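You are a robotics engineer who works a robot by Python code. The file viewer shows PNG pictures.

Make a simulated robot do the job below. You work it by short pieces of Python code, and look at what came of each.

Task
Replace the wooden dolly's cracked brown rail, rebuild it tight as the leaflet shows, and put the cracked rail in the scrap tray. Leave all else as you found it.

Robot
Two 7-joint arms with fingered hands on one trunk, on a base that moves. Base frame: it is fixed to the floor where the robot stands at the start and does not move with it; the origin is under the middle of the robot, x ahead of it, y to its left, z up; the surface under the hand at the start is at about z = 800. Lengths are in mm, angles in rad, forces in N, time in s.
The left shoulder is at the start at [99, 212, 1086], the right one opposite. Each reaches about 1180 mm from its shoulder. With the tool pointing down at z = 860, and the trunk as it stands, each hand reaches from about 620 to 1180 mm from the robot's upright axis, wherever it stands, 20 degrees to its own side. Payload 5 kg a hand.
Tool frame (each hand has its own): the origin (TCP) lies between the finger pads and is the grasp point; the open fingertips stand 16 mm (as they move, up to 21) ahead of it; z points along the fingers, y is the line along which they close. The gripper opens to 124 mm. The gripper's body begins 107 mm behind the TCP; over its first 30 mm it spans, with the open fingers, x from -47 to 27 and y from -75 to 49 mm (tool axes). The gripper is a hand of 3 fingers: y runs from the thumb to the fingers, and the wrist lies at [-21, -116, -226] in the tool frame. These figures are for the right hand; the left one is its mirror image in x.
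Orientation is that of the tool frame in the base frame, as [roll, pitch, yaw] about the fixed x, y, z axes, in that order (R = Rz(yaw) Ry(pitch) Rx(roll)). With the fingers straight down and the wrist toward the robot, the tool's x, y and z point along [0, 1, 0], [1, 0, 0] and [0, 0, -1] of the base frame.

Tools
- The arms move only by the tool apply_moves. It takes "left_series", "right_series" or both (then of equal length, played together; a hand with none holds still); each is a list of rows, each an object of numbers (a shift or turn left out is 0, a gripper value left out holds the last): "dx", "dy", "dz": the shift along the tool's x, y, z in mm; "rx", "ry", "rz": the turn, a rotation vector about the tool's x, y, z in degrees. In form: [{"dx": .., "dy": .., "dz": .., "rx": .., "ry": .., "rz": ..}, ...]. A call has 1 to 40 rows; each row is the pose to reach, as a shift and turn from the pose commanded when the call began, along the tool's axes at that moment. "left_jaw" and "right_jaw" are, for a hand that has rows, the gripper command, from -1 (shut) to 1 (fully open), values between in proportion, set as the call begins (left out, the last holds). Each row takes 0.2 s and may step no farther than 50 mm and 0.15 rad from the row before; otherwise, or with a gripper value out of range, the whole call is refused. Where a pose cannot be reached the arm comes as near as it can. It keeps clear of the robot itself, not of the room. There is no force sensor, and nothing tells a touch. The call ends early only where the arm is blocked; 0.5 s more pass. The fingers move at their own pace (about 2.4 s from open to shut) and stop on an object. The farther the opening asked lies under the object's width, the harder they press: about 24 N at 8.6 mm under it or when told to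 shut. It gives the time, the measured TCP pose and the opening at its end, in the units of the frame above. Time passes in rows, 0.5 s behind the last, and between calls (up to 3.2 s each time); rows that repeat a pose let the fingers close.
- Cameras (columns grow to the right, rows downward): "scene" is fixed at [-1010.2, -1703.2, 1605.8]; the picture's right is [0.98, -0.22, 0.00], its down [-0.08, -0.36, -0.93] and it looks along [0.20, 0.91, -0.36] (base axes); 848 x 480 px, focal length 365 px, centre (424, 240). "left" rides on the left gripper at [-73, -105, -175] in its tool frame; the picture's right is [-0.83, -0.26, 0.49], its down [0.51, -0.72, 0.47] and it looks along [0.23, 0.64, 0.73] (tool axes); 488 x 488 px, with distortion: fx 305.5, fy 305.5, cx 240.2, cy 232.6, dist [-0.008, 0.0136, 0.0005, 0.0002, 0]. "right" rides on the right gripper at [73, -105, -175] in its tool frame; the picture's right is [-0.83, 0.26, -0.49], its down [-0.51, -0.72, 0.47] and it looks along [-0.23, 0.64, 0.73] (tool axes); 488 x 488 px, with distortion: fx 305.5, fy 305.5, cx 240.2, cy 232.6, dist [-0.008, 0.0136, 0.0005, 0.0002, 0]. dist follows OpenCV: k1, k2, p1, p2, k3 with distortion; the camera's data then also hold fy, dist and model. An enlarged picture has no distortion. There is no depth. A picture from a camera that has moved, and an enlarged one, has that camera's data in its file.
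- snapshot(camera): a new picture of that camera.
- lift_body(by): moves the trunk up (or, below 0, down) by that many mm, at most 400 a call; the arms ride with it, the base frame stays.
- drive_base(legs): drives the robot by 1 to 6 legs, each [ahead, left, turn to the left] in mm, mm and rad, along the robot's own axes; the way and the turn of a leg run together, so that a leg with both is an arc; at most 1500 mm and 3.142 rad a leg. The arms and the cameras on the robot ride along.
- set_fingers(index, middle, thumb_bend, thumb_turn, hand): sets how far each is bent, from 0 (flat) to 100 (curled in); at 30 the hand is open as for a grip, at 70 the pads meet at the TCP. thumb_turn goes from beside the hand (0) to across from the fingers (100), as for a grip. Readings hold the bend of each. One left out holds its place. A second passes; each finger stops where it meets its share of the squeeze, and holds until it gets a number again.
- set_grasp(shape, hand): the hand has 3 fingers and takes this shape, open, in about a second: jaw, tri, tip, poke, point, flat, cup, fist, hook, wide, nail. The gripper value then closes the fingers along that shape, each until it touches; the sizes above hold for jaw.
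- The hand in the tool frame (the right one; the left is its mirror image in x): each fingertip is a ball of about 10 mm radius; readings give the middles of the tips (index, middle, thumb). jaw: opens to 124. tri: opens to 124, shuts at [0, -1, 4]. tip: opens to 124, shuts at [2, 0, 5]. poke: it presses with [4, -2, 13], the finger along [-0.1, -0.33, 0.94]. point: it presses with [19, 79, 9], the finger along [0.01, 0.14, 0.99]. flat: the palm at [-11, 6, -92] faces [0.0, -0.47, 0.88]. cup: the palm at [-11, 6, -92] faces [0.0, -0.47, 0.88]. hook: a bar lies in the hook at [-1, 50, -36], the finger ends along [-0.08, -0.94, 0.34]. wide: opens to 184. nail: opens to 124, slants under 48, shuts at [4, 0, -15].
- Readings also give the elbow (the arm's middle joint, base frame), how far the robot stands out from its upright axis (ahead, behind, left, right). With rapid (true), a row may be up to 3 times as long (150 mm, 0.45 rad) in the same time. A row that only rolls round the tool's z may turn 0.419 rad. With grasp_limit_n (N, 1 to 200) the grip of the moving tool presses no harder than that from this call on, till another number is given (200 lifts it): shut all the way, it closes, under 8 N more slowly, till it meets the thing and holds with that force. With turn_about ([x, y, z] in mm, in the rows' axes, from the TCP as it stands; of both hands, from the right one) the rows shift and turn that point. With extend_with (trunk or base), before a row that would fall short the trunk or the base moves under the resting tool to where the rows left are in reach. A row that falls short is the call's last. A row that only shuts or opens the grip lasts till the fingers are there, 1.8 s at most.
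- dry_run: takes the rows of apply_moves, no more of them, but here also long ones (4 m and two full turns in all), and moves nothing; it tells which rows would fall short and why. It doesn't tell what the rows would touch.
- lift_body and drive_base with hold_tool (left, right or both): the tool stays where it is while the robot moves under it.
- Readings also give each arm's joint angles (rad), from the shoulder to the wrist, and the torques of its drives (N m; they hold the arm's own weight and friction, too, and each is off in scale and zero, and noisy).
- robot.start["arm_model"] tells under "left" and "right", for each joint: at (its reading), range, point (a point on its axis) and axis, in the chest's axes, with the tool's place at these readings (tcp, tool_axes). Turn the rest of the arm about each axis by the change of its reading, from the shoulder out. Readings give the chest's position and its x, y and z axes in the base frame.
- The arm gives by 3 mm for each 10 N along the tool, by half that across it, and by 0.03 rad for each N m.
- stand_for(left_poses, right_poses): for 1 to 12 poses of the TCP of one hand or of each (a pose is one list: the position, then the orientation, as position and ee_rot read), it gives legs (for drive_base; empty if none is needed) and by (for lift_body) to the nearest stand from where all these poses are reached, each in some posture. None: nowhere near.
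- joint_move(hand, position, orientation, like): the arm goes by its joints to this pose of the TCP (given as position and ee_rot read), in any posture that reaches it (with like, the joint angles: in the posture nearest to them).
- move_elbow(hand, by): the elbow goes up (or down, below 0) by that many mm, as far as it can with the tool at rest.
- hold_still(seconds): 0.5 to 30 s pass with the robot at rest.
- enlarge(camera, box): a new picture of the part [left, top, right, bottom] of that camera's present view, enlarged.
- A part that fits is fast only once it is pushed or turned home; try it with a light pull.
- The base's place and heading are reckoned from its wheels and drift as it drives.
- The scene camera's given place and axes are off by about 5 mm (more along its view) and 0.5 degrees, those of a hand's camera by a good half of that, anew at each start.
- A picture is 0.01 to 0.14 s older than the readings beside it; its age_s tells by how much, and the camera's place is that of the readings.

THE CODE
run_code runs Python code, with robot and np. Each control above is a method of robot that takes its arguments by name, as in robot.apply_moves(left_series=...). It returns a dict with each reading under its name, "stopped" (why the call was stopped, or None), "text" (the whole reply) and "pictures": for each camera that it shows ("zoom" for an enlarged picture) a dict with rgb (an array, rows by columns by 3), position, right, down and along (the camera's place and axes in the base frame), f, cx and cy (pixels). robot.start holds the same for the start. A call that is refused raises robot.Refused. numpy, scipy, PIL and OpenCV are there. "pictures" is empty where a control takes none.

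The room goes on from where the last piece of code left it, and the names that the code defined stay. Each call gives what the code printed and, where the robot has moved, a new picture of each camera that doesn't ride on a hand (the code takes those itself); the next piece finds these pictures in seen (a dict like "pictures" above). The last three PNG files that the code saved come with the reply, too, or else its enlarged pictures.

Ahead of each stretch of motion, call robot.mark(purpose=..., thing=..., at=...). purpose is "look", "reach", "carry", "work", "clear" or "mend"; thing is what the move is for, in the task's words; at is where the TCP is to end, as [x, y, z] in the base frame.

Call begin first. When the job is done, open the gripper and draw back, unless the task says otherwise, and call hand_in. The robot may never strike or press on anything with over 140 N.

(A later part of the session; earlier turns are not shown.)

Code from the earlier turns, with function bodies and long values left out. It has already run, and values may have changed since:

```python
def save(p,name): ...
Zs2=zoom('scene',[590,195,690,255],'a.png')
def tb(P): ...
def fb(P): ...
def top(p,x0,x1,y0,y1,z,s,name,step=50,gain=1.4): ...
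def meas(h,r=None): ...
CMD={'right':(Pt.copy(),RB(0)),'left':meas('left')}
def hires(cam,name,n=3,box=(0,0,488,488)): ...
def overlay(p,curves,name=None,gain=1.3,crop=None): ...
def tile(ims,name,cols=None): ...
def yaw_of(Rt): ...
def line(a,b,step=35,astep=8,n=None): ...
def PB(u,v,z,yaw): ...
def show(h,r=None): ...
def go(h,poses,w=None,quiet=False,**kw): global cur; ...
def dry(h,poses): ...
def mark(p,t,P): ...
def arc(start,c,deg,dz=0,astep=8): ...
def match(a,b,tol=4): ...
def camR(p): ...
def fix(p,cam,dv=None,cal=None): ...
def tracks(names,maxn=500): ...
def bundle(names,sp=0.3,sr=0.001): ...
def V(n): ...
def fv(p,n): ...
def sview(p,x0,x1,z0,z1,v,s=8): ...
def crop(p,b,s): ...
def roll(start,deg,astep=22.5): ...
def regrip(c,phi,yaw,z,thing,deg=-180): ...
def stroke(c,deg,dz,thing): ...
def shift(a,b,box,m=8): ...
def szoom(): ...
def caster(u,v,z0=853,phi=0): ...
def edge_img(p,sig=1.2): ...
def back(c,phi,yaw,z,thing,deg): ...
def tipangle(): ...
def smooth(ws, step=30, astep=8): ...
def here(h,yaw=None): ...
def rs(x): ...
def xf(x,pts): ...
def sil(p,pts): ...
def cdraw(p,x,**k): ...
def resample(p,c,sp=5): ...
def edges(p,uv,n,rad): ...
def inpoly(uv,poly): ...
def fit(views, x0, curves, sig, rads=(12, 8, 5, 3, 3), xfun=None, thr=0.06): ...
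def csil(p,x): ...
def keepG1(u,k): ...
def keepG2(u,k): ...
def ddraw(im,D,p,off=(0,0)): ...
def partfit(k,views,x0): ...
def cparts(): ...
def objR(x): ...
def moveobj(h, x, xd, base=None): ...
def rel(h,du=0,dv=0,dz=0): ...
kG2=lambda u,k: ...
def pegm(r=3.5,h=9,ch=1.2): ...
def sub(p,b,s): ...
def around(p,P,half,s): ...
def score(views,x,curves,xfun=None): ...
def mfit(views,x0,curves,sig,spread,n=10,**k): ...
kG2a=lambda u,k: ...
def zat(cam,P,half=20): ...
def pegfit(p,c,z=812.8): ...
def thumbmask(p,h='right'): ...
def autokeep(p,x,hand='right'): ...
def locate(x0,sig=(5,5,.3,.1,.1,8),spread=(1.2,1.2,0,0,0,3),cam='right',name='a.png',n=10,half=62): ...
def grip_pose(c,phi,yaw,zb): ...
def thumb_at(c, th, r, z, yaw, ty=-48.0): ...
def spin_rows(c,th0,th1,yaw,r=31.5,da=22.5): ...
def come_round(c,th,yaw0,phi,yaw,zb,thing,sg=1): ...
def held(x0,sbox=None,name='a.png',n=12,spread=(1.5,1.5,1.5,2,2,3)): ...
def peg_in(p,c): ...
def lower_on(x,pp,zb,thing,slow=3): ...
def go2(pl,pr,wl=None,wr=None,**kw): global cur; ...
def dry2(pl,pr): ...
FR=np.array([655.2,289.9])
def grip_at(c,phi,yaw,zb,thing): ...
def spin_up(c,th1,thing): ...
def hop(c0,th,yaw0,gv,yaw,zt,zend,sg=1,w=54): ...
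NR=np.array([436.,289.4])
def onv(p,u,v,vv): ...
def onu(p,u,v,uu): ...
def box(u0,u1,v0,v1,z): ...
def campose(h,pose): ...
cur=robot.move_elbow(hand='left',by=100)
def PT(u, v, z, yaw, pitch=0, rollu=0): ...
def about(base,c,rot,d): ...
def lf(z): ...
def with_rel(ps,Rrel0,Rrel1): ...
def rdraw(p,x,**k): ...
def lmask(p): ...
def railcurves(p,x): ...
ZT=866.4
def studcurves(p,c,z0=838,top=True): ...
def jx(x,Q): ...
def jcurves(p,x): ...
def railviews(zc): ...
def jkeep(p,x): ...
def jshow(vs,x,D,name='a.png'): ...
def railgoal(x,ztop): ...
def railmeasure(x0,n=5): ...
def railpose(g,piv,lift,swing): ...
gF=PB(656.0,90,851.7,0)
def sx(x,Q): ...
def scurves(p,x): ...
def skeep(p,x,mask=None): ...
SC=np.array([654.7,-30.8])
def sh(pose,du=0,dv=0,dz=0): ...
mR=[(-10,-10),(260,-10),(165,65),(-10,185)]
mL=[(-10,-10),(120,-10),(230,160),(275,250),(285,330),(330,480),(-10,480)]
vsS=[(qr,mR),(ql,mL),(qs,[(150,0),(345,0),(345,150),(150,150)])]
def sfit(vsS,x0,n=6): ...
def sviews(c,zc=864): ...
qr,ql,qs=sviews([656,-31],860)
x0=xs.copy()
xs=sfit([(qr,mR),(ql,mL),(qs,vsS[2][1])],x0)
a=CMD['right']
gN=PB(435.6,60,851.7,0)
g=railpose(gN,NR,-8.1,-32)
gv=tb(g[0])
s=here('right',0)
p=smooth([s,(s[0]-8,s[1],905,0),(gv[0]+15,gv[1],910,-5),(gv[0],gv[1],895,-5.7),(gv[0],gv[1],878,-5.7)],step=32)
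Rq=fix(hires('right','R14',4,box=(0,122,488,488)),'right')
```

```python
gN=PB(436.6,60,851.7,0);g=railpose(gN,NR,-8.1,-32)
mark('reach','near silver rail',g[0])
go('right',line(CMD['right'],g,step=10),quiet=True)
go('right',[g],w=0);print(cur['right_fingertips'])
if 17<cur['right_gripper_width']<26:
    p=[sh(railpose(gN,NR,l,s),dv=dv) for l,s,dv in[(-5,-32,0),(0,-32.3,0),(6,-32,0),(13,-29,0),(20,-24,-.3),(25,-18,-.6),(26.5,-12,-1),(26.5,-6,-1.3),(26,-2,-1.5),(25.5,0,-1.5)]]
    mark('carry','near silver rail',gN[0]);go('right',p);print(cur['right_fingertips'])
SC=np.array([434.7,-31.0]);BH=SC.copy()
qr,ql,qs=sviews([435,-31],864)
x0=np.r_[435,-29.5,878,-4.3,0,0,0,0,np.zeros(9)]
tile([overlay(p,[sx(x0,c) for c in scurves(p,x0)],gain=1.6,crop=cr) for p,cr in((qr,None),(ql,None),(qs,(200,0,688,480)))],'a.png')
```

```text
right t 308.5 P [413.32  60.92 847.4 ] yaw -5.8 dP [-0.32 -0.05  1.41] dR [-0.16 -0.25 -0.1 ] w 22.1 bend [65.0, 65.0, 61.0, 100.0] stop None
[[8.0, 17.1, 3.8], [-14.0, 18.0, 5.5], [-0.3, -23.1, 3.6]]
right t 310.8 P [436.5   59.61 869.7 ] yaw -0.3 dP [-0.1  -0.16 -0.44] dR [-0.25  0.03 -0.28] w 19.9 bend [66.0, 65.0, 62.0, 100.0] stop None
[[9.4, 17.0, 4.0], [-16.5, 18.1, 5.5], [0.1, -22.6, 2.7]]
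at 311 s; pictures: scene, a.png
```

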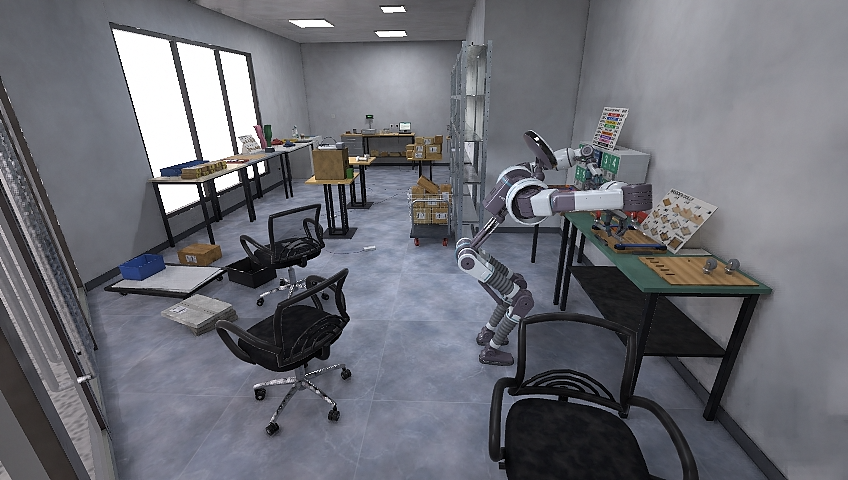

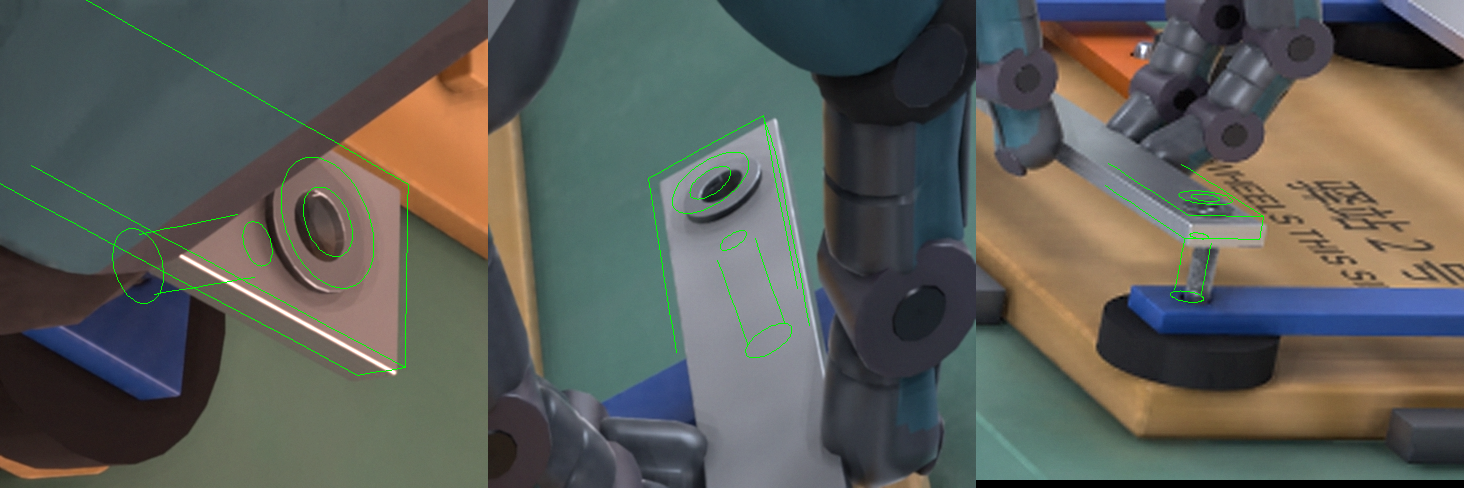

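```python
_sc=scurves
xb=[544.62,-30.59,844.3,0,0,-0.34]
def scurves(p,x):
    cs=_sc(p,x);v=p['vi'];ln=lambda a,b:np.linspace(a,b,10)
    ex=[ln([-125.7,-12.2,0],[-125.7,12.2,0]),ln([-125.7,-12.2,0],[-90,-12.2,0]),ln([-125.7,-12.2,-8],[-125.7,12.2,-8])]
    return cs+[xf(xb,c)-[*SC,ZT]+[0,0,10000*v+2000] for c in ex]
SSIG=[4,4,4,3,4,3,1,1]+[1.]*3+[1.5]*3+[3]*3
mR=[(-10,-10),(500,-10),(500,25),(175,255),(60,330),(-10,360)]
mL=[(-10,-10),(100,-10),(60,200),(130,400),(230,420),(230,490),(-10,490)]
x0=np.r_[433.8,-29.5,877.3,-4.3,0,0,0,0,[0,0,0],[0,0,0],[2.5,-1,-1.2]]
xs=sfit([(qr,mR),(ql,[(325,-10),(500,-10),(500,500),(325,500)]),(qs,[(150,0),(320,0),(300,170),(150,170)])],x0,n=10)
```

```text
0.87 [432.67 -30.36 876.79  -4.03  -1.17   0.06   0.21   0.39   2.01   0.1
  -0.63   0.56   1.24  -0.07   2.95  -0.56  -1.06] (913, 0.49)
  0.87 [432.66 -30.34 876.79  -4.04  -1.16   0.06   0.21   0.37   1.97   0.19
  -0.54   0.61   0.93  -0.21   3.29   0.11  -1.33] (912, 0.49)
  0.87 [432.66 -30.35 876.8   -4.03  -1.16   0.07   0.21   0.39   1.97   0.17
  -0.56   0.62   0.8   -0.27   3.23  -0.01  -1.29] (913, 0.49)
hole bottom - stud top [-1.87  0.08  2.41] washer off hole [0.21 0.39]
at 311 s; pictures: a.png
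```

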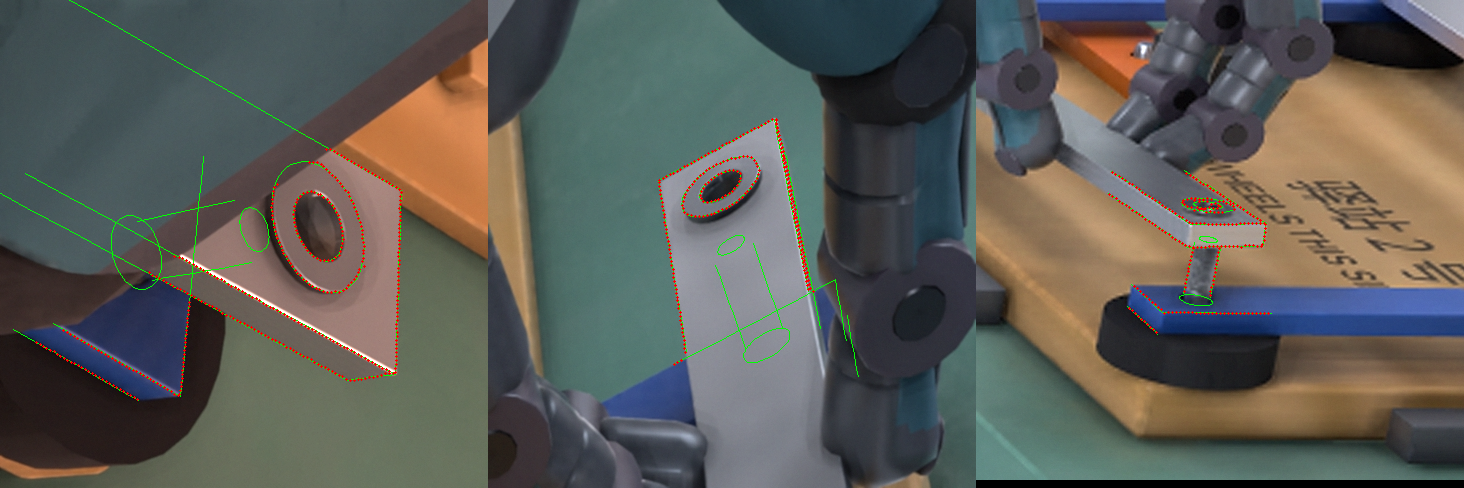

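```python
p=[sh(railpose(gN,NR,l,1.8),dv=-1.7) for l in(25,23.5,21.5,19,16.5)]
mark('carry','near silver rail',gN[0]);go('right',p)
qr,ql,qs=sviews([435,-31],862)
x0=xs.copy();x0[:3]+=[1.8,-0.8,-8.5];x0[3]=-2.7
mR=[(-10,-10),(500,-10),(500,45),(175,275),(60,350),(-10,380)]
xs=sfit([(qr,mR),(ql,[(325,-10),(500,-10),(500,500),(325,500)]),(qs,[(150,0),(320,0),(300,190),(150,190)])],x0,n=10)
print('washer centre - stud',xf(xs[:6],np.array([[xs[6],xs[7],0.]]))[0]-[*SC,ZT])
```

```text
right t 312.2 P [437.06  59.46 863.5 ] yaw 0.3 dP [-0.83  0.49 -0.16] dR [ 0.15  0.09 -0.03] w 19.9 bend [66.0, 65.0, 62.0, 100.0] stop None
  0.87 [435.02 -31.07 868.89  -2.8   -0.67   0.57   0.26   0.31   2.29   0.8
  -0.59   0.92   2.35   0.58   3.48  -0.47  -1.19] (799, 0.46)
  0.87 [435.04 -31.14 868.89  -2.79  -0.7    0.56   0.27   0.33   2.4    0.6
  -0.83   0.91   2.09   0.44   3.49  -0.36  -1.2 ] (798, 0.47)
  0.87 [435.04 -31.11 868.89  -2.82  -0.7    0.56   0.28   0.26   2.38   0.61
  -0.8    0.94   1.79   0.29   3.33  -0.69  -1.08] (803, 0.49)
hole bottom - stud top [ 0.41 -0.46 -5.5 ] washer off hole [0.26 0.31]
washer centre - stud [0.58 0.25 2.48]
at 312 s; pictures: scene, a.png
```

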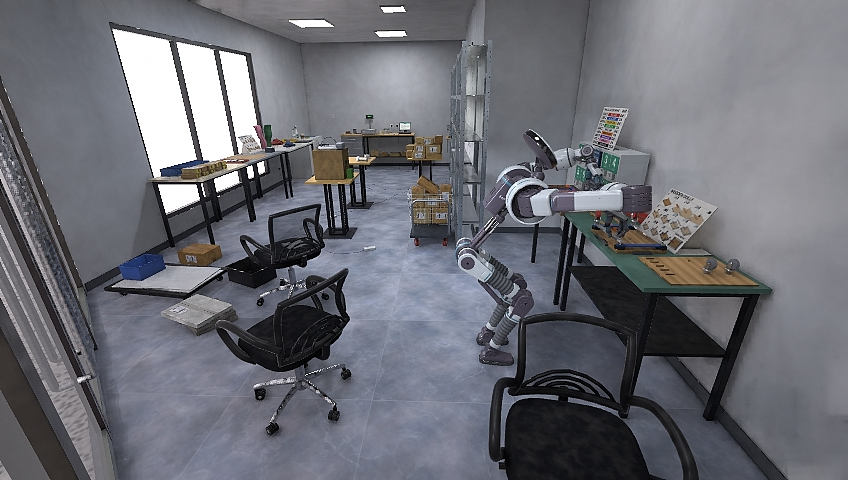

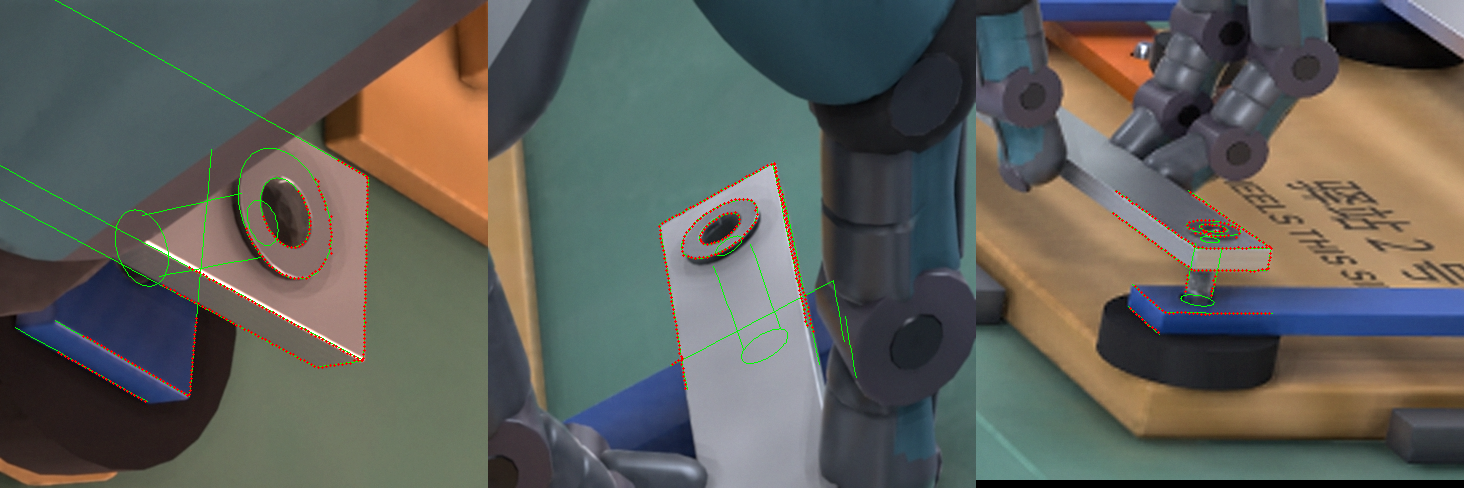

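```python
p=[sh(railpose(gN,NR,l,1.25),dv=dv) for l,dv in[(15.3,-1.7),(14,-1.7),(12.7,-1.7),(11.3,-1.7),(9,-1.6),(6,-1.5),(3,-1.3),(0.5,-1.2),(-0.8,-1.1)]]
mark('carry','near silver rail',gN[0]);go('right',p)
save(zat('left',[435,-31,858],20),'b.png');save(zat('scene',[436,-31,860],6),'a.png')
```

```text
right t 314.4 P [437.7   59.01 852.5 ] yaw 0.1 dP [0.2  0.12 1.36] dR [-0.09  0.09 -0.1 ] w 19.9 bend [66.0, 65.0, 62.0, 100.0] stop None
at 314 s; pictures: scene, b.png, a.png
```

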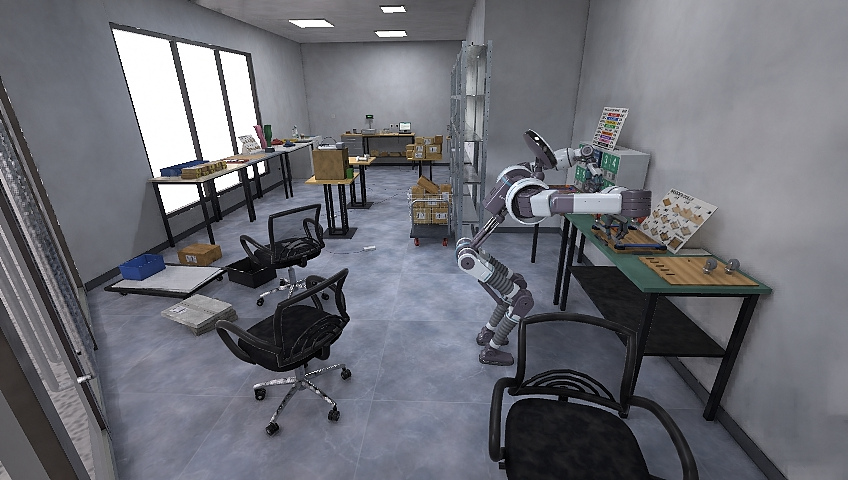

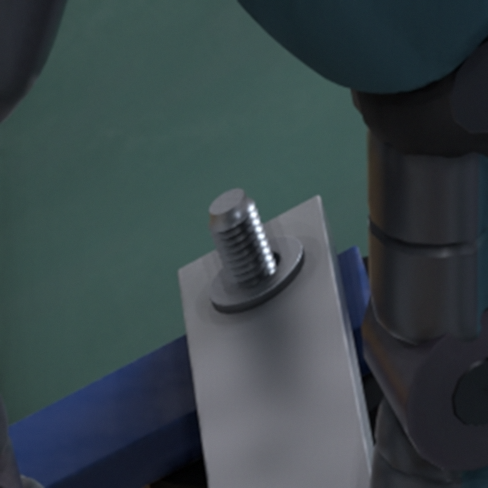

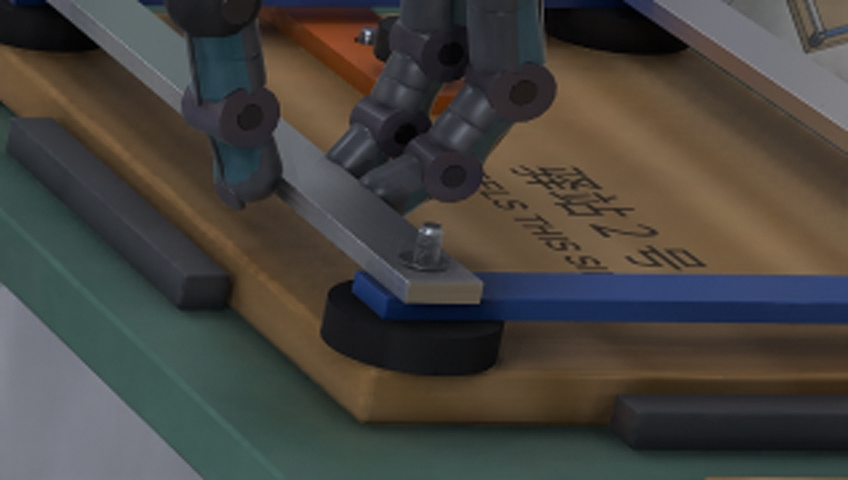

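```python
a=CMD['right'];mark('clear','near silver rail',rel('right',0,0,30)[0])
go('right',[a,a]+line(a,rel('right',0,0,24),step=8),w=44)
NR=np.array([436.3,289.6])
s=here('right',0);t=tb(thumb_at(NR,155,32,922,90)[0])
p=smooth([s,(s[0],s[1]+5,965,10),(t[0]+5,t[1]-70,980,75),(t[0],t[1],975,90),(t[0],t[1],958,90)],step=30,astep=8.4)
mark('reach','near red caster',fb(t));go('right',p,w=76)
x=locate([*NR,856.9,0,0,548],sig=(3,3,.3,.1,.1,15),spread=(.7,.7,0,0,0,8),n=12)
```

```text
right t 316.9 P [436.24  59.03 875.5 ] yaw 0.1 dP [-1.25  0.14  0.36] dR [-0.09  0.21 -0.1 ] w 45.0 bend [56.0, 56.0, 55.0, 100.0] stop None
right t 319.9 P [406.96 351.82 958.9 ] yaw 89.9 dP [-0.33  1.3   0.9 ] dR [ 0.03 -0.11 -0.09] w 75.9 bend [45.0, 45.0, 46.0, 100.0] stop None
  0.84 [435.09 289.44 856.87   0.07  -0.04 537.21] (189, 0.44)
  0.84 [435.07 289.43 856.9    0.06  -0.03 538.3 ] (189, 0.44)
  0.84 [435.07 289.39 856.98   0.09   0.01 532.4 ] (191, 0.46)
at 320 s; pictures: scene, a.png
```

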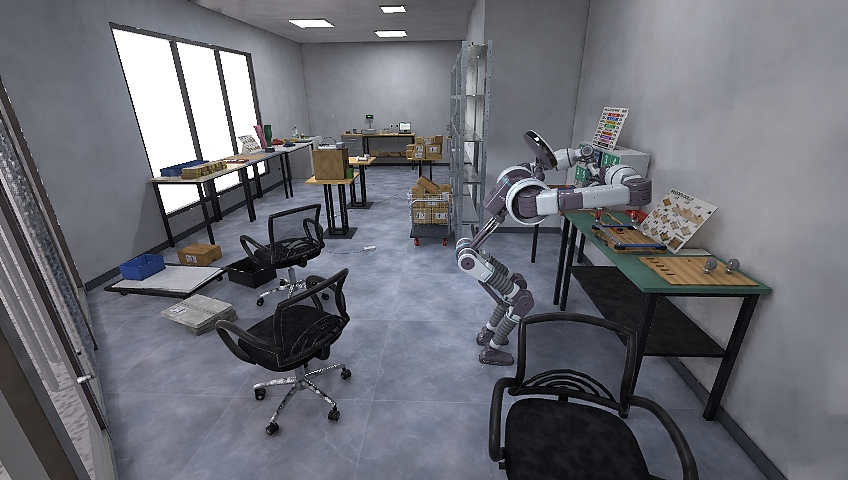

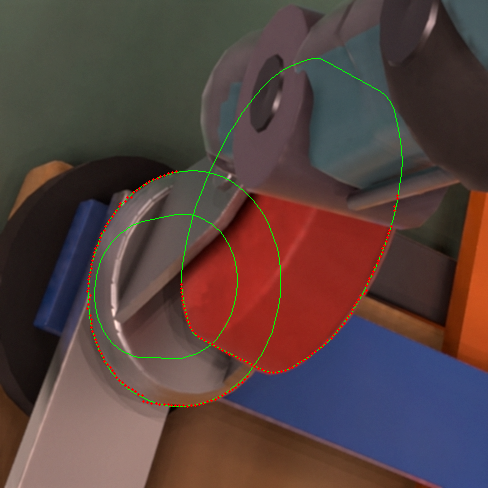

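```python
NR=np.array([435.6,289.5])
def spin_down(c,th0,phi0,phi1,yaw=90,r=31.5,da=22.5):
    # thumb angle that touches a caster at phi when pushing clockwise: phi-90+38
    k=round((th0-(phi0-52))/360);th1=phi1-52+360*k
    n=int(np.ceil((th0-th1)/da));ths=np.linspace(th0,th1,n+1)
    return [thumb_at(c,th,r,920.3+min(phi0,th-360*k+52)/360*1.25,yaw) for th in ths],th1
sp,th1=spin_down(NR,155,537,80);print(th1,len(sp))
p=line(CMD['right'],sp[0],step=12)+sp[1:]
mark('work','near red caster',p[-1][0]);go('right',p)
g=come_round(NR,th1,90,76,76,855.3,'near red caster',sg=-1)
x=locate([*NR,855.3,0,0,76],sig=(3,3,.3,.1,.1,15),spread=(.7,.7,0,0,0,8),n=12)
save(zat('left',[*NR,870],40),'b.png')
```

```text
-332 23
right t 325.4 P [464.75 349.86 923.7 ] yaw 89.8 dP [ 1.33 -1.83 -0.38] dR [-0.09  0.   -0.21] w 75.2 bend [45.0, 45.0, 47.0, 100.0] stop None
right t 327.1 P [441.99 287.71 955.4 ] yaw 76.0 dP [1.82 0.1  0.1 ] dR [0.12 0.09 0.04] w 56.9 bend [52.0, 52.0, 51.0, 100.0] stop None
  0.80 [433.99 286.59 855.15   0.    -0.    72.51] (176, 0.28)
  0.80 [433.98 286.61 855.11   0.01  -0.01  72.91] (179, 0.31)
  0.78 [434.02 286.65 855.13   0.    -0.01  73.11] (179, 0.3)
at 327 s; pictures: scene, a.png, b.png
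```

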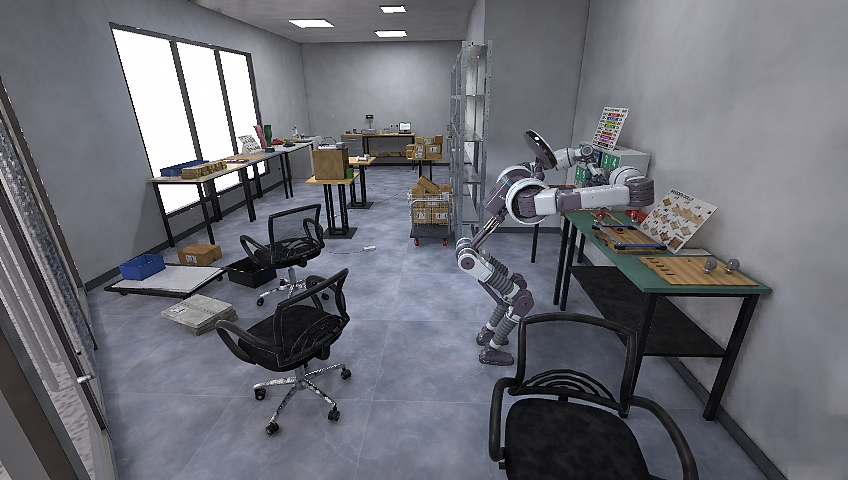

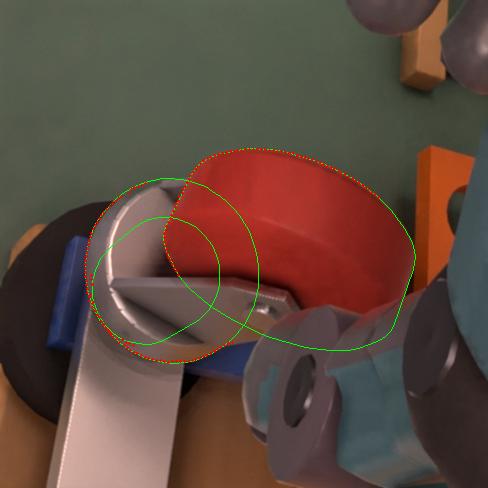

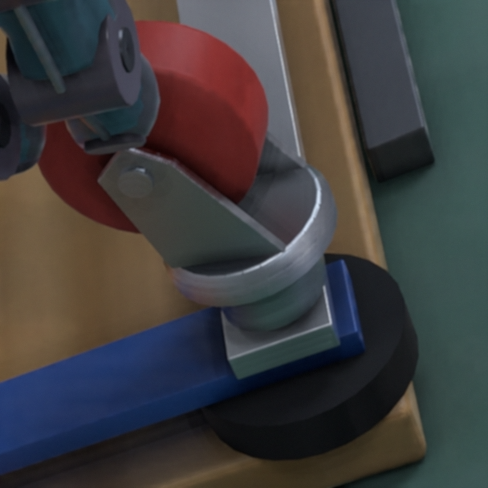

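```python
pl_=zat('left',[*NR,885],45);kp=lambda u,k:autokeep(pl_,[*NR,855,0,0,73],None)(u,k)&~inpoly(u,[(-5,-5),(190,-5),(190,190),(-5,210)])
xl,D=mfit([(pl_,kp)],[435,288,855.2,0,0,73],csil,(3,3,.3,.1,.1,15),np.array([1,1,0,0,0,3]),rads=(10,6,4,3),thr=0.04)
p4=around(V('L3'),[*NR,885],150,2)
x4,D4_=mfit([(p4,autokeep(p4,[*NR,855,0,0,0],None))],[435.5,289.5,855,0,0,0],csil,(3,3,.3,.1,.1,15),np.array([1,1,0,0,0,3]),rads=(10,6,4,3),thr=0.04)
tile([ddraw(cdraw(pl_,xl),D,pl_),ddraw(cdraw(p4,x4),D4_,p4)],'a.png');show('left')
```

```text
0.92 [433.32 291.97 855.08  -0.02   0.02  72.84] (197, 0.1)
  0.92 [433.42 291.94 855.09  -0.01   0.02  72.62] (195, 0.26)
  0.91 [433.33 291.96 855.07  -0.02   0.02  72.76] (198, 0.41)
  0.86 [433.56 290.87 854.89  -0.03   0.13  -1.54] (314, 0.44)
  0.81 [433.7  290.82 854.85  -0.03   0.07   2.85] (324, 0.43)
  0.79 [433.97 290.9  854.9   -0.02   0.07  -2.04] (307, 0.34)
left t 327.1 P [ 481.03  560.59 1010.3 ] yaw -70.5 dP [1.03 0.59 0.3 ] dR [-0.14 -0.05 -0.46] w 41.6 bend [56.0, 56.0, 56.0, 100.0] stop None
at 327 s; pictures: a.png
```

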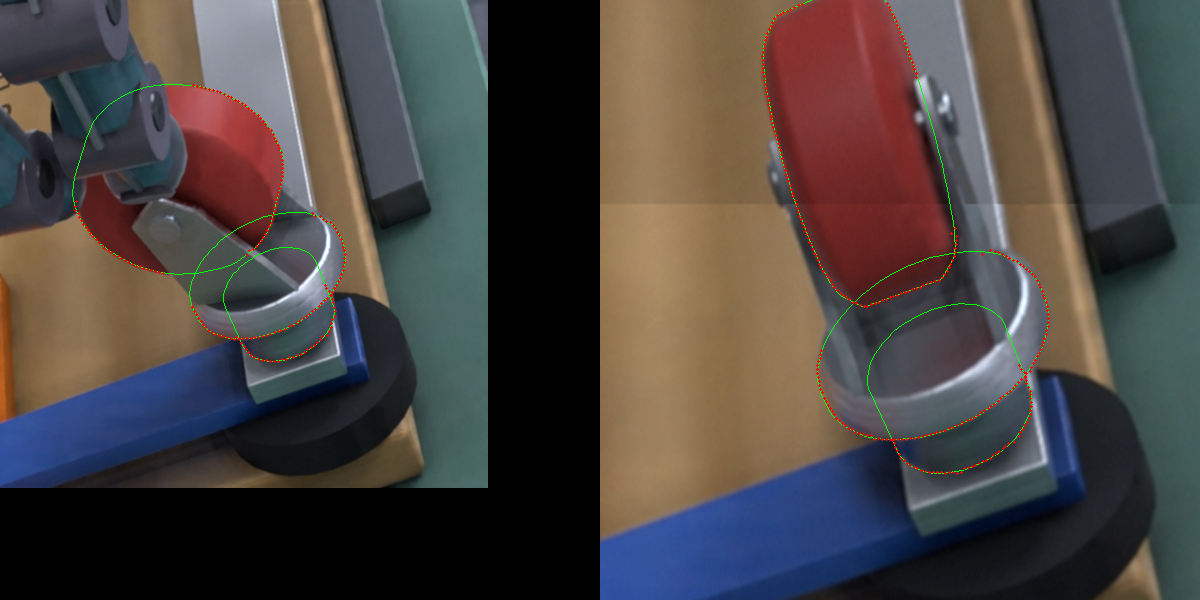

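```python
NR=np.array([434.8,289.0])
assert grip_at(NR,73,73,854.6,'near red caster')
def lphi(c,phi0,zb=854.2):
    p=zat('left',[*c,885],45);x0=[c[0]-1,c[1]+1.5,zb,0,0,phi0]
    x,D=mfit([(p,autokeep(p,x0,None))],x0,csil,(3,3,.3,.1,.1,15),np.array([1,1,0,0,0,5]),rads=(10,6,4,3),thr=0.04);return x,ddraw(cdraw(p,x),D,p)
def status(c,phi0,zb=854.3):
    x=locate([*c,zb,0,0,phi0],sig=(3,3,.5,.1,.1,15),spread=(.8,.8,0,0,0,6),n=12)
    print('hand yaw %.1f caster %.1f'%(yaw_of(meas('right')[1]),x[5]),cur['right_fingertips'],cur['right_joint torques']);return x
stroke(NR,-81,-0.3,'near red caster')
x=status(NR,0)
xl,im=lphi(NR,0);im.save('b.png')
```

```text
right t 330.1 P [440.11 287.4  904.1 ] yaw 73.1 dP [ 0.8   0.52 -1.5 ] dR [0.14 0.14 0.12] w 21.8 bend [63.0, 63.0, 63.0, 100.0] stop None
tipangle -3.1 [[7.4, 20.3, 4.9], [-15.4, 21.6, 5.0], [-0.5, -21.4, 2.7]]
right t 332.6 P [434.74 284.27 904.9 ] yaw -8.0 dP [ 1.33  0.05 -0.4 ] dR [ 0.22 -0.07  0.05] w 21.4 bend [64.0, 62.0, 62.0, 100.0] stop None
  0.91 [432.91 289.28 854.54  -0.04   0.07   6.79] (191, 0.41)
  0.90 [432.92 289.31 854.55  -0.04   0.06   6.02] (192, 0.45)
  0.90 [432.9  289.3  854.59  -0.04   0.07   5.82] (192, 0.38)
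hand yaw -8.0 caster 6.8 [[8.7, 18.7, 4.7], [-15.4, 21.6, 5.0], [-3.6, -21.0, 2.2]] [35.26, 4.16, 20.41, -2.93, -0.59, -0.81, 0.18]
  0.85 [433.2  289.71 854.15  -0.03   0.14   3.98] (248, 0.43)
  0.85 [433.21 289.75 854.16  -0.03   0.13   4.11] (249, 0.49)
  0.85 [433.24 289.75 854.15  -0.03   0.12   4.02] (249, 0.45)
at 333 s; pictures: scene, a.png, b.png
```

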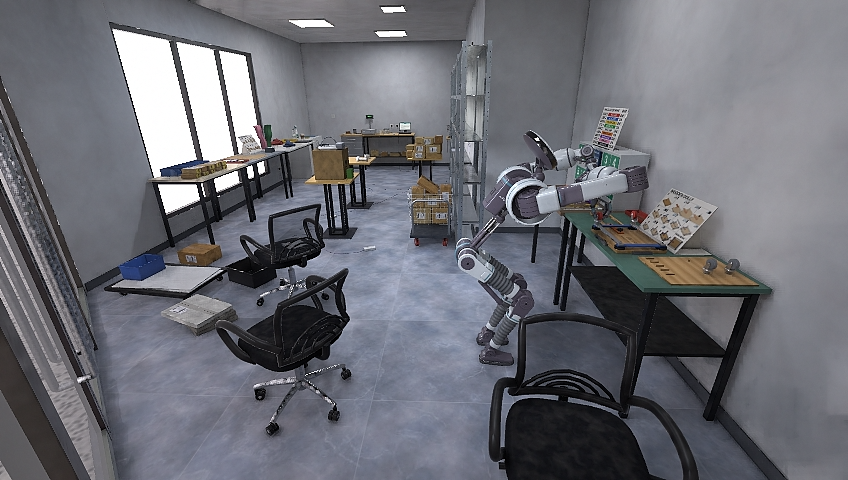

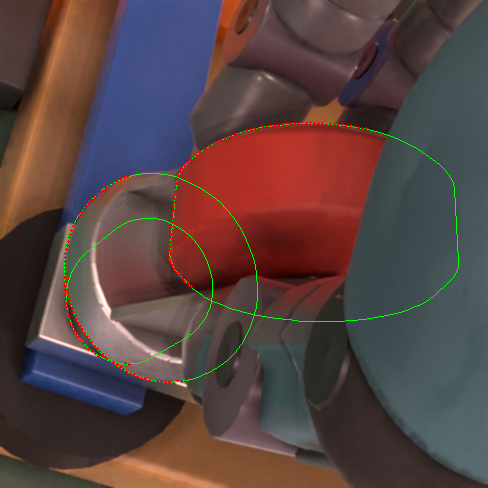

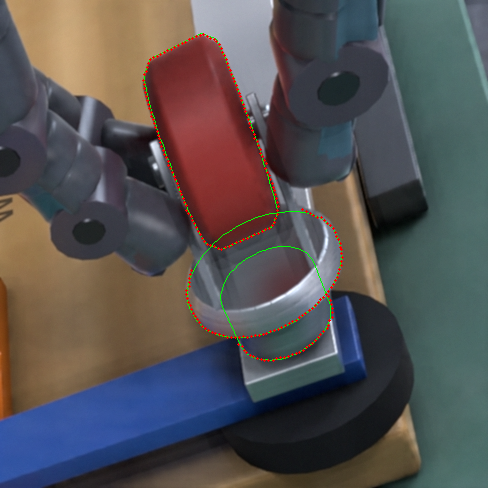

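```python
NR=np.array([433.6,289.3])
a=arc(CMD['right'],NR,-12,astep=4);mark('work','near red caster',a[-1][0]);go('right',a)
x=status(NR,0)
xl,im=lphi(NR,0);im.save('b.png')
```

```text
right t 333.6 P [432.45 284.68 904.6 ] yaw -19.6 dP [ 0.09  0.31 -0.7 ] dR [ 0.11 -0.2   0.42] w 21.5 bend [64.0, 62.0, 62.0, 100.0] stop None
  0.91 [433.45 290.29 854.74  -0.01   0.1   -4.87] (200, 0.41)
  0.91 [433.44 290.25 854.71  -0.02   0.11  -4.6 ] (200, 0.44)
  0.91 [433.46 290.23 854.7   -0.02   0.12  -4.56] (201, 0.44)
hand yaw -19.6 caster -4.9 [[8.7, 18.7, 4.7], [-15.4, 21.6, 5.0], [-3.3, -20.6, 2.6]] [35.84, 2.94, 19.9, -3.21, -0.59, -0.72, 0.23]
  0.89 [433.27 290.62 854.08  -0.02   0.08  -7.25] (238, 0.43)
  0.89 [433.19 290.58 854.08  -0.02   0.09  -7.07] (236, 0.3)
  0.89 [433.28 290.65 854.09  -0.01   0.08  -7.28] (238, 0.42)
at 334 s; pictures: scene, a.png, b.png
```

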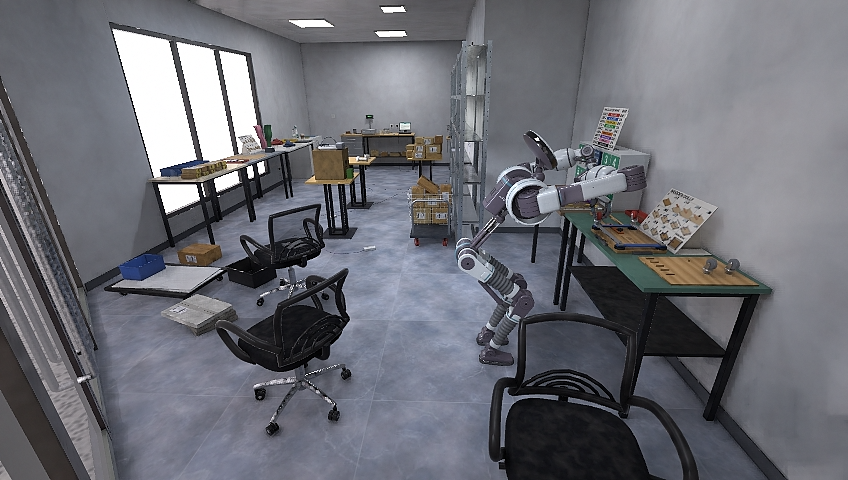

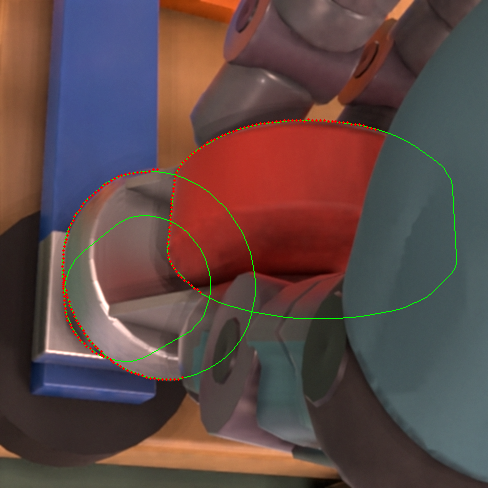

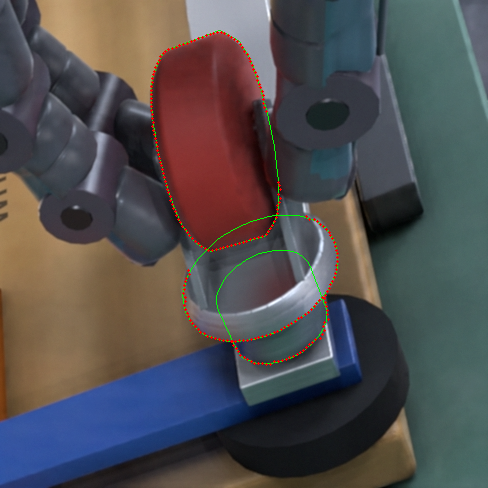

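```python
a=arc(CMD['right'],NR,-18,astep=4.5);mark('work','near red caster',a[-1][0]);go('right',a)
x=status(NR,-18)
xl,im=lphi(NR,-20);im.save('b.png')
```

```text
right t 334.9 P [432.25 283.9  906.3 ] yaw -37.5 dP [ 1.35 -1.1   1.  ] dR [-0.02 -0.03  0.54] w 21.4 bend [65.0, 62.0, 63.0, 100.0] stop None
  0.90 [433.37 289.94 854.55   0.02   0.1  -23.28] (191, 0.36)
  0.90 [433.33 289.94 854.6    0.02   0.11 -23.29] (190, 0.35)
  0.90 [433.32 289.98 854.55   0.01   0.11 -21.89] (191, 0.32)
hand yaw -37.5 caster -23.3 [[10.5, 19.5, 4.6], [-15.4, 21.6, 5.0], [-1.4, -21.7, 3.2]] [36.02, 4.38, 20.49, -4.8, -0.43, -0.84, 0.4]
  0.84 [433.82 290.51 853.97  -0.02   0.05 -22.39] (232, 0.44)
  0.84 [433.77 290.59 854.    -0.02   0.05 -22.44] (232, 0.36)
  0.84 [433.84 290.49 853.97  -0.02   0.05 -22.73] (231, 0.45)
at 335 s; pictures: scene, a.png, b.png
```

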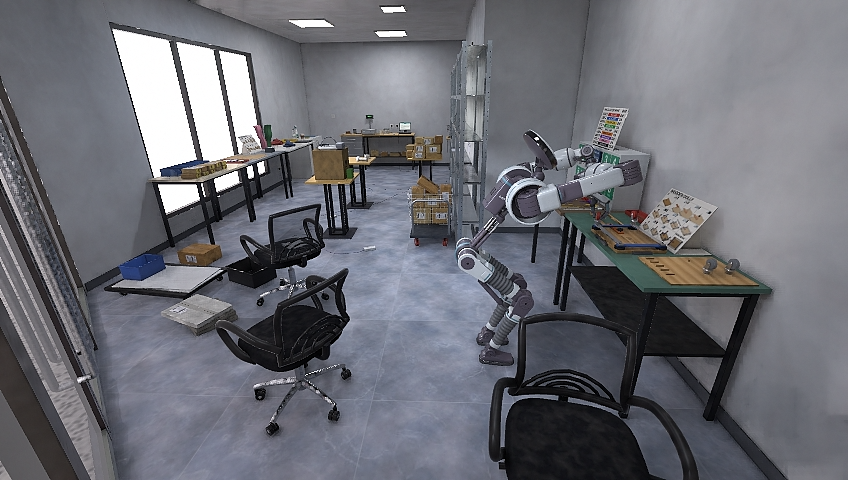

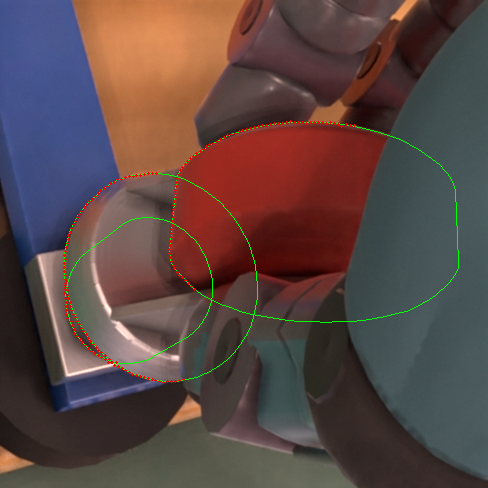

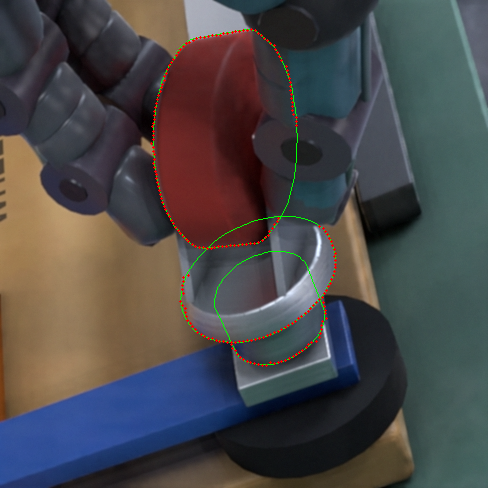

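```python
Zk=szoom()
print('ring',shift(Zs2,Zk,(60,203,110,216),m=3),'rail end',shift(Zs2,Zk,(45,230,100,262),m=3))
tile([crop(Zs2,(25,150,145,285),5),crop(Zk,(25,150,145,285),5)],'a.png')
save(zat('scene',[*NR,865],5),'b.png');save(zat('left',[*NR,858],18),'c.png')
```

```text
ring (0.40000000000000036, -0.0, 0.8042416572570801) rail end (1.2000000000000002, -0.40000000000000036, 0.9722675681114197)
at 335 s; pictures: a.png, b.png, c.png
```

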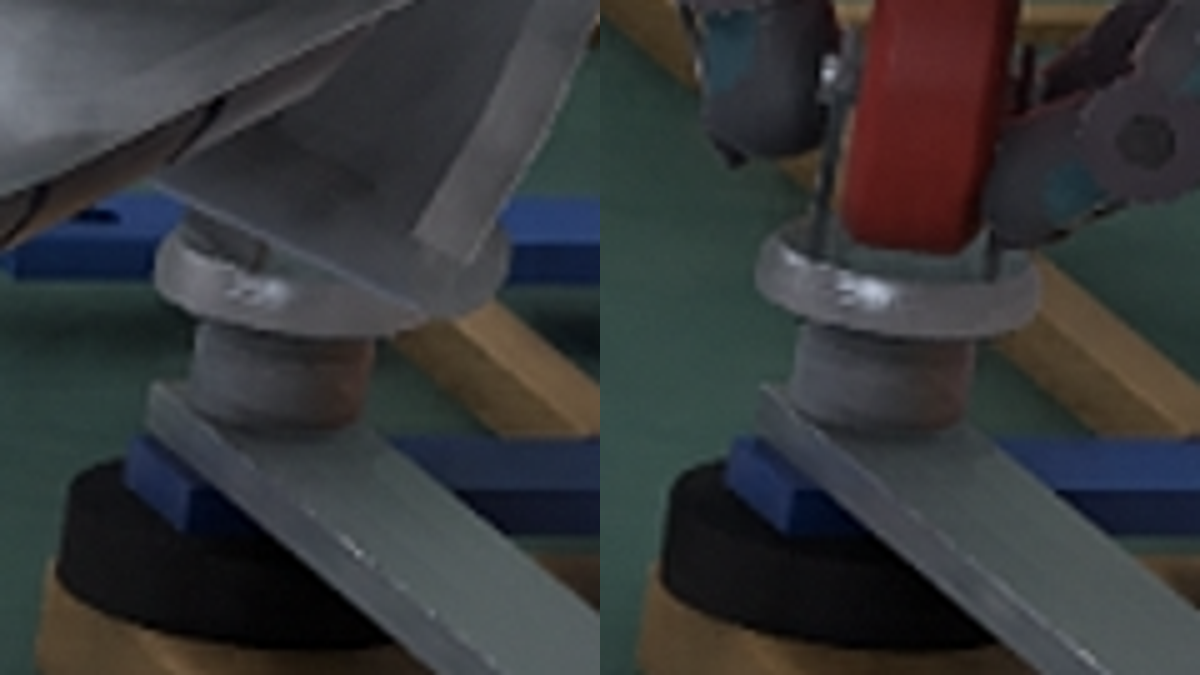

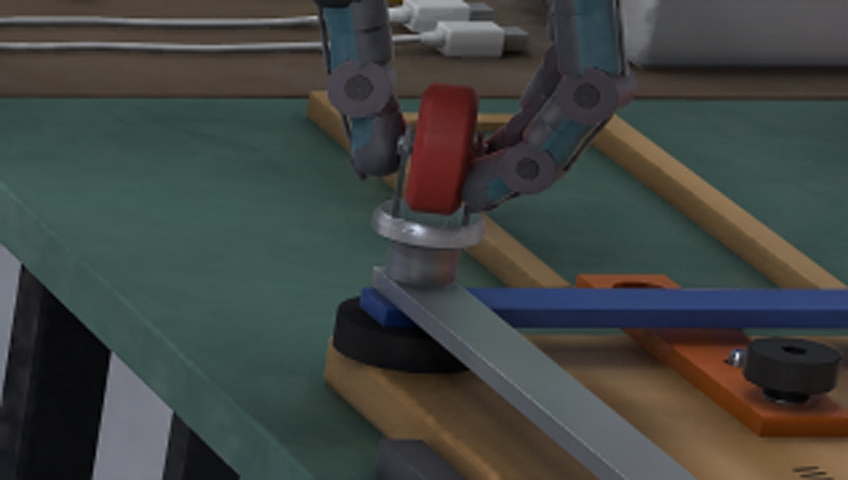

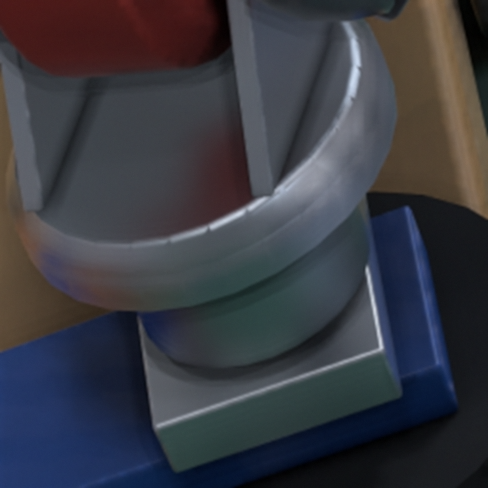

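```python
a=arc(CMD['right'],NR,-24,astep=4.8);mark('work','near red caster',a[-1][0]);go('right',a)
x=status(NR,-42)
xl,im=lphi(NR,-42);im.save('b.png');print(cur['right_joint angles'])
```

```text
right t 336.4 P [430.01 284.52 905.2 ] yaw -61.0 dP [ 0.62 -1.94 -0.1 ] dR [-0.13 -0.07  1.05] w 21.4 bend [65.0, 62.0, 62.0, 100.0] stop None
  0.87 [433.61 291.46 854.58   0.01   0.05 -42.09] (208, 0.29)
  0.86 [433.6  291.47 854.59   0.02   0.05 -42.25] (208, 0.31)
  0.86 [433.63 291.52 854.56   0.01   0.06 -42.26] (209, 0.41)
hand yaw -61.0 caster -42.1 [[9.6, 18.5, 3.9], [-16.6, 21.6, 4.9], [-3.7, -21.2, 4.0]] [35.35, 5.75, 20.0, -4.63, 0.25, -0.75, 0.56]
  0.77 [434.09 291.13 854.3    0.01   0.04 -44.5 ] (218, 0.47)
  0.77 [434.05 291.15 854.3    0.01   0.05 -44.41] (218, 0.37)
  0.77 [434.07 291.06 854.28   0.     0.05 -44.46] (217, 0.45)
[2.594, -0.01, -1.848, 1.784, 1.672, -1.833, 2.749]
at 336 s; pictures: scene, a.png, b.png
```

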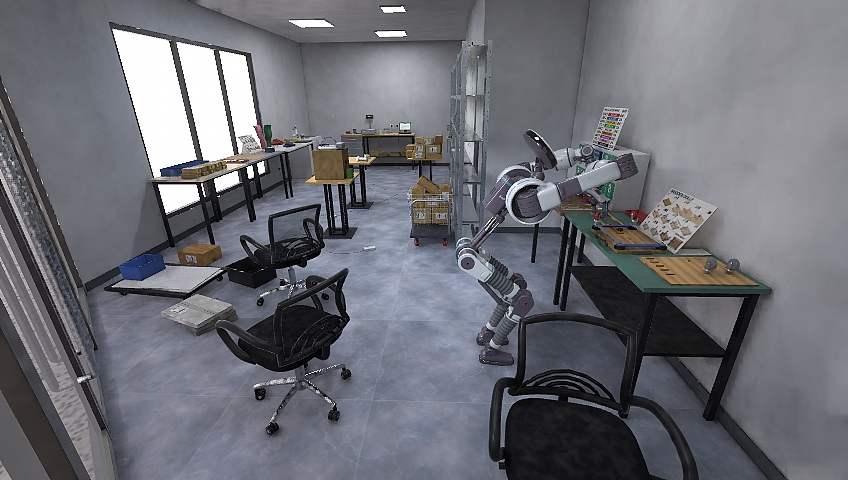

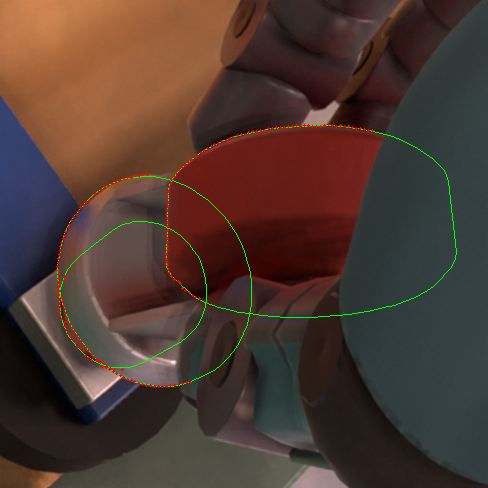

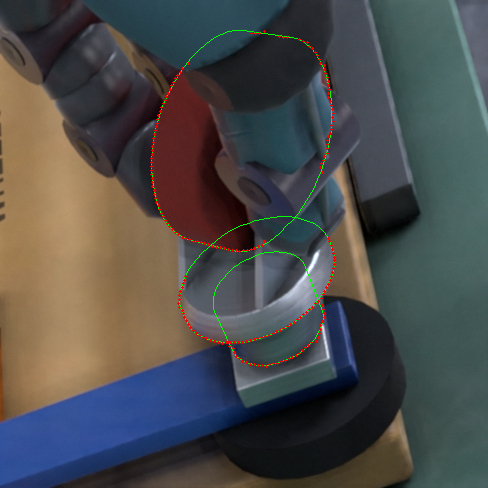

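```python
def letgo(thing,up=48,w=60):
    a=CMD['right'];mark('clear',thing,rel('right',0,0,up)[0])
    go('right',[a,a,a]+line(a,rel('right',0,0,up),step=16),w=w)
letgo('near red caster')
xl,im=lphi(NR,-42);im.save('b.png')
FR=np.array([655.0,290.0])
s=here('right',-60);t=tb(thumb_at(FR,158,32,922,85)[0])
p=smooth([s,(s[0]+10,s[1],975,-48),(t[0]-15,t[1]-5,975,75),(t[0],t[1],972,85),(t[0],t[1],958,85)],step=30,astep=8.4)
dry('right',p)
mark('reach','far red caster',fb(t));go('right',p,w=76)
x=locate([*FR,856.3,0,0,540],sig=(3,3,.3,.1,.1,15),spread=(.7,.7,0,0,0,8),n=12)
```

```text
right t 339.3 P [428.4  285.85 953.9 ] yaw -61.9 dP [-0.98 -0.62  0.6 ] dR [-0.11  0.01  0.13] w 58.8 bend [51.0, 50.0, 51.0, 100.0] stop None
  0.78 [435.51 289.06 854.42   0.02   0.03 -47.1 ] (225, 0.43)
  0.76 [435.51 289.05 854.4    0.02   0.02 -48.12] (228, 0.52)
  0.75 [435.53 289.05 854.4    0.02   0.02 -48.83] (226, 0.54)
every row is in reach
right fingertips at the last pose, as now bent (base frame): [[705.0, 210.0, 953.0], [728.0, 202.0, 953.0], [685.0, 132.0, 954.0]]
right t 343.3 P [631.29 349.86 955.9 ] yaw 85.2 dP [ 1.78  0.65 -2.1 ] dR [0.16 0.1  0.15] w 74.9 bend [46.0, 46.0, 46.0, 100.0] stop None
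  0.81 [655.16 289.82 856.08   0.01  -0.12 538.82] (186, 0.52)
  0.81 [655.15 289.78 856.09   0.02  -0.12 539.24] (186, 0.52)
  0.80 [655.14 289.82 856.08   0.02  -0.12 539.73] (184, 0.57)
at 343 s; pictures: scene, b.png, a.png
```

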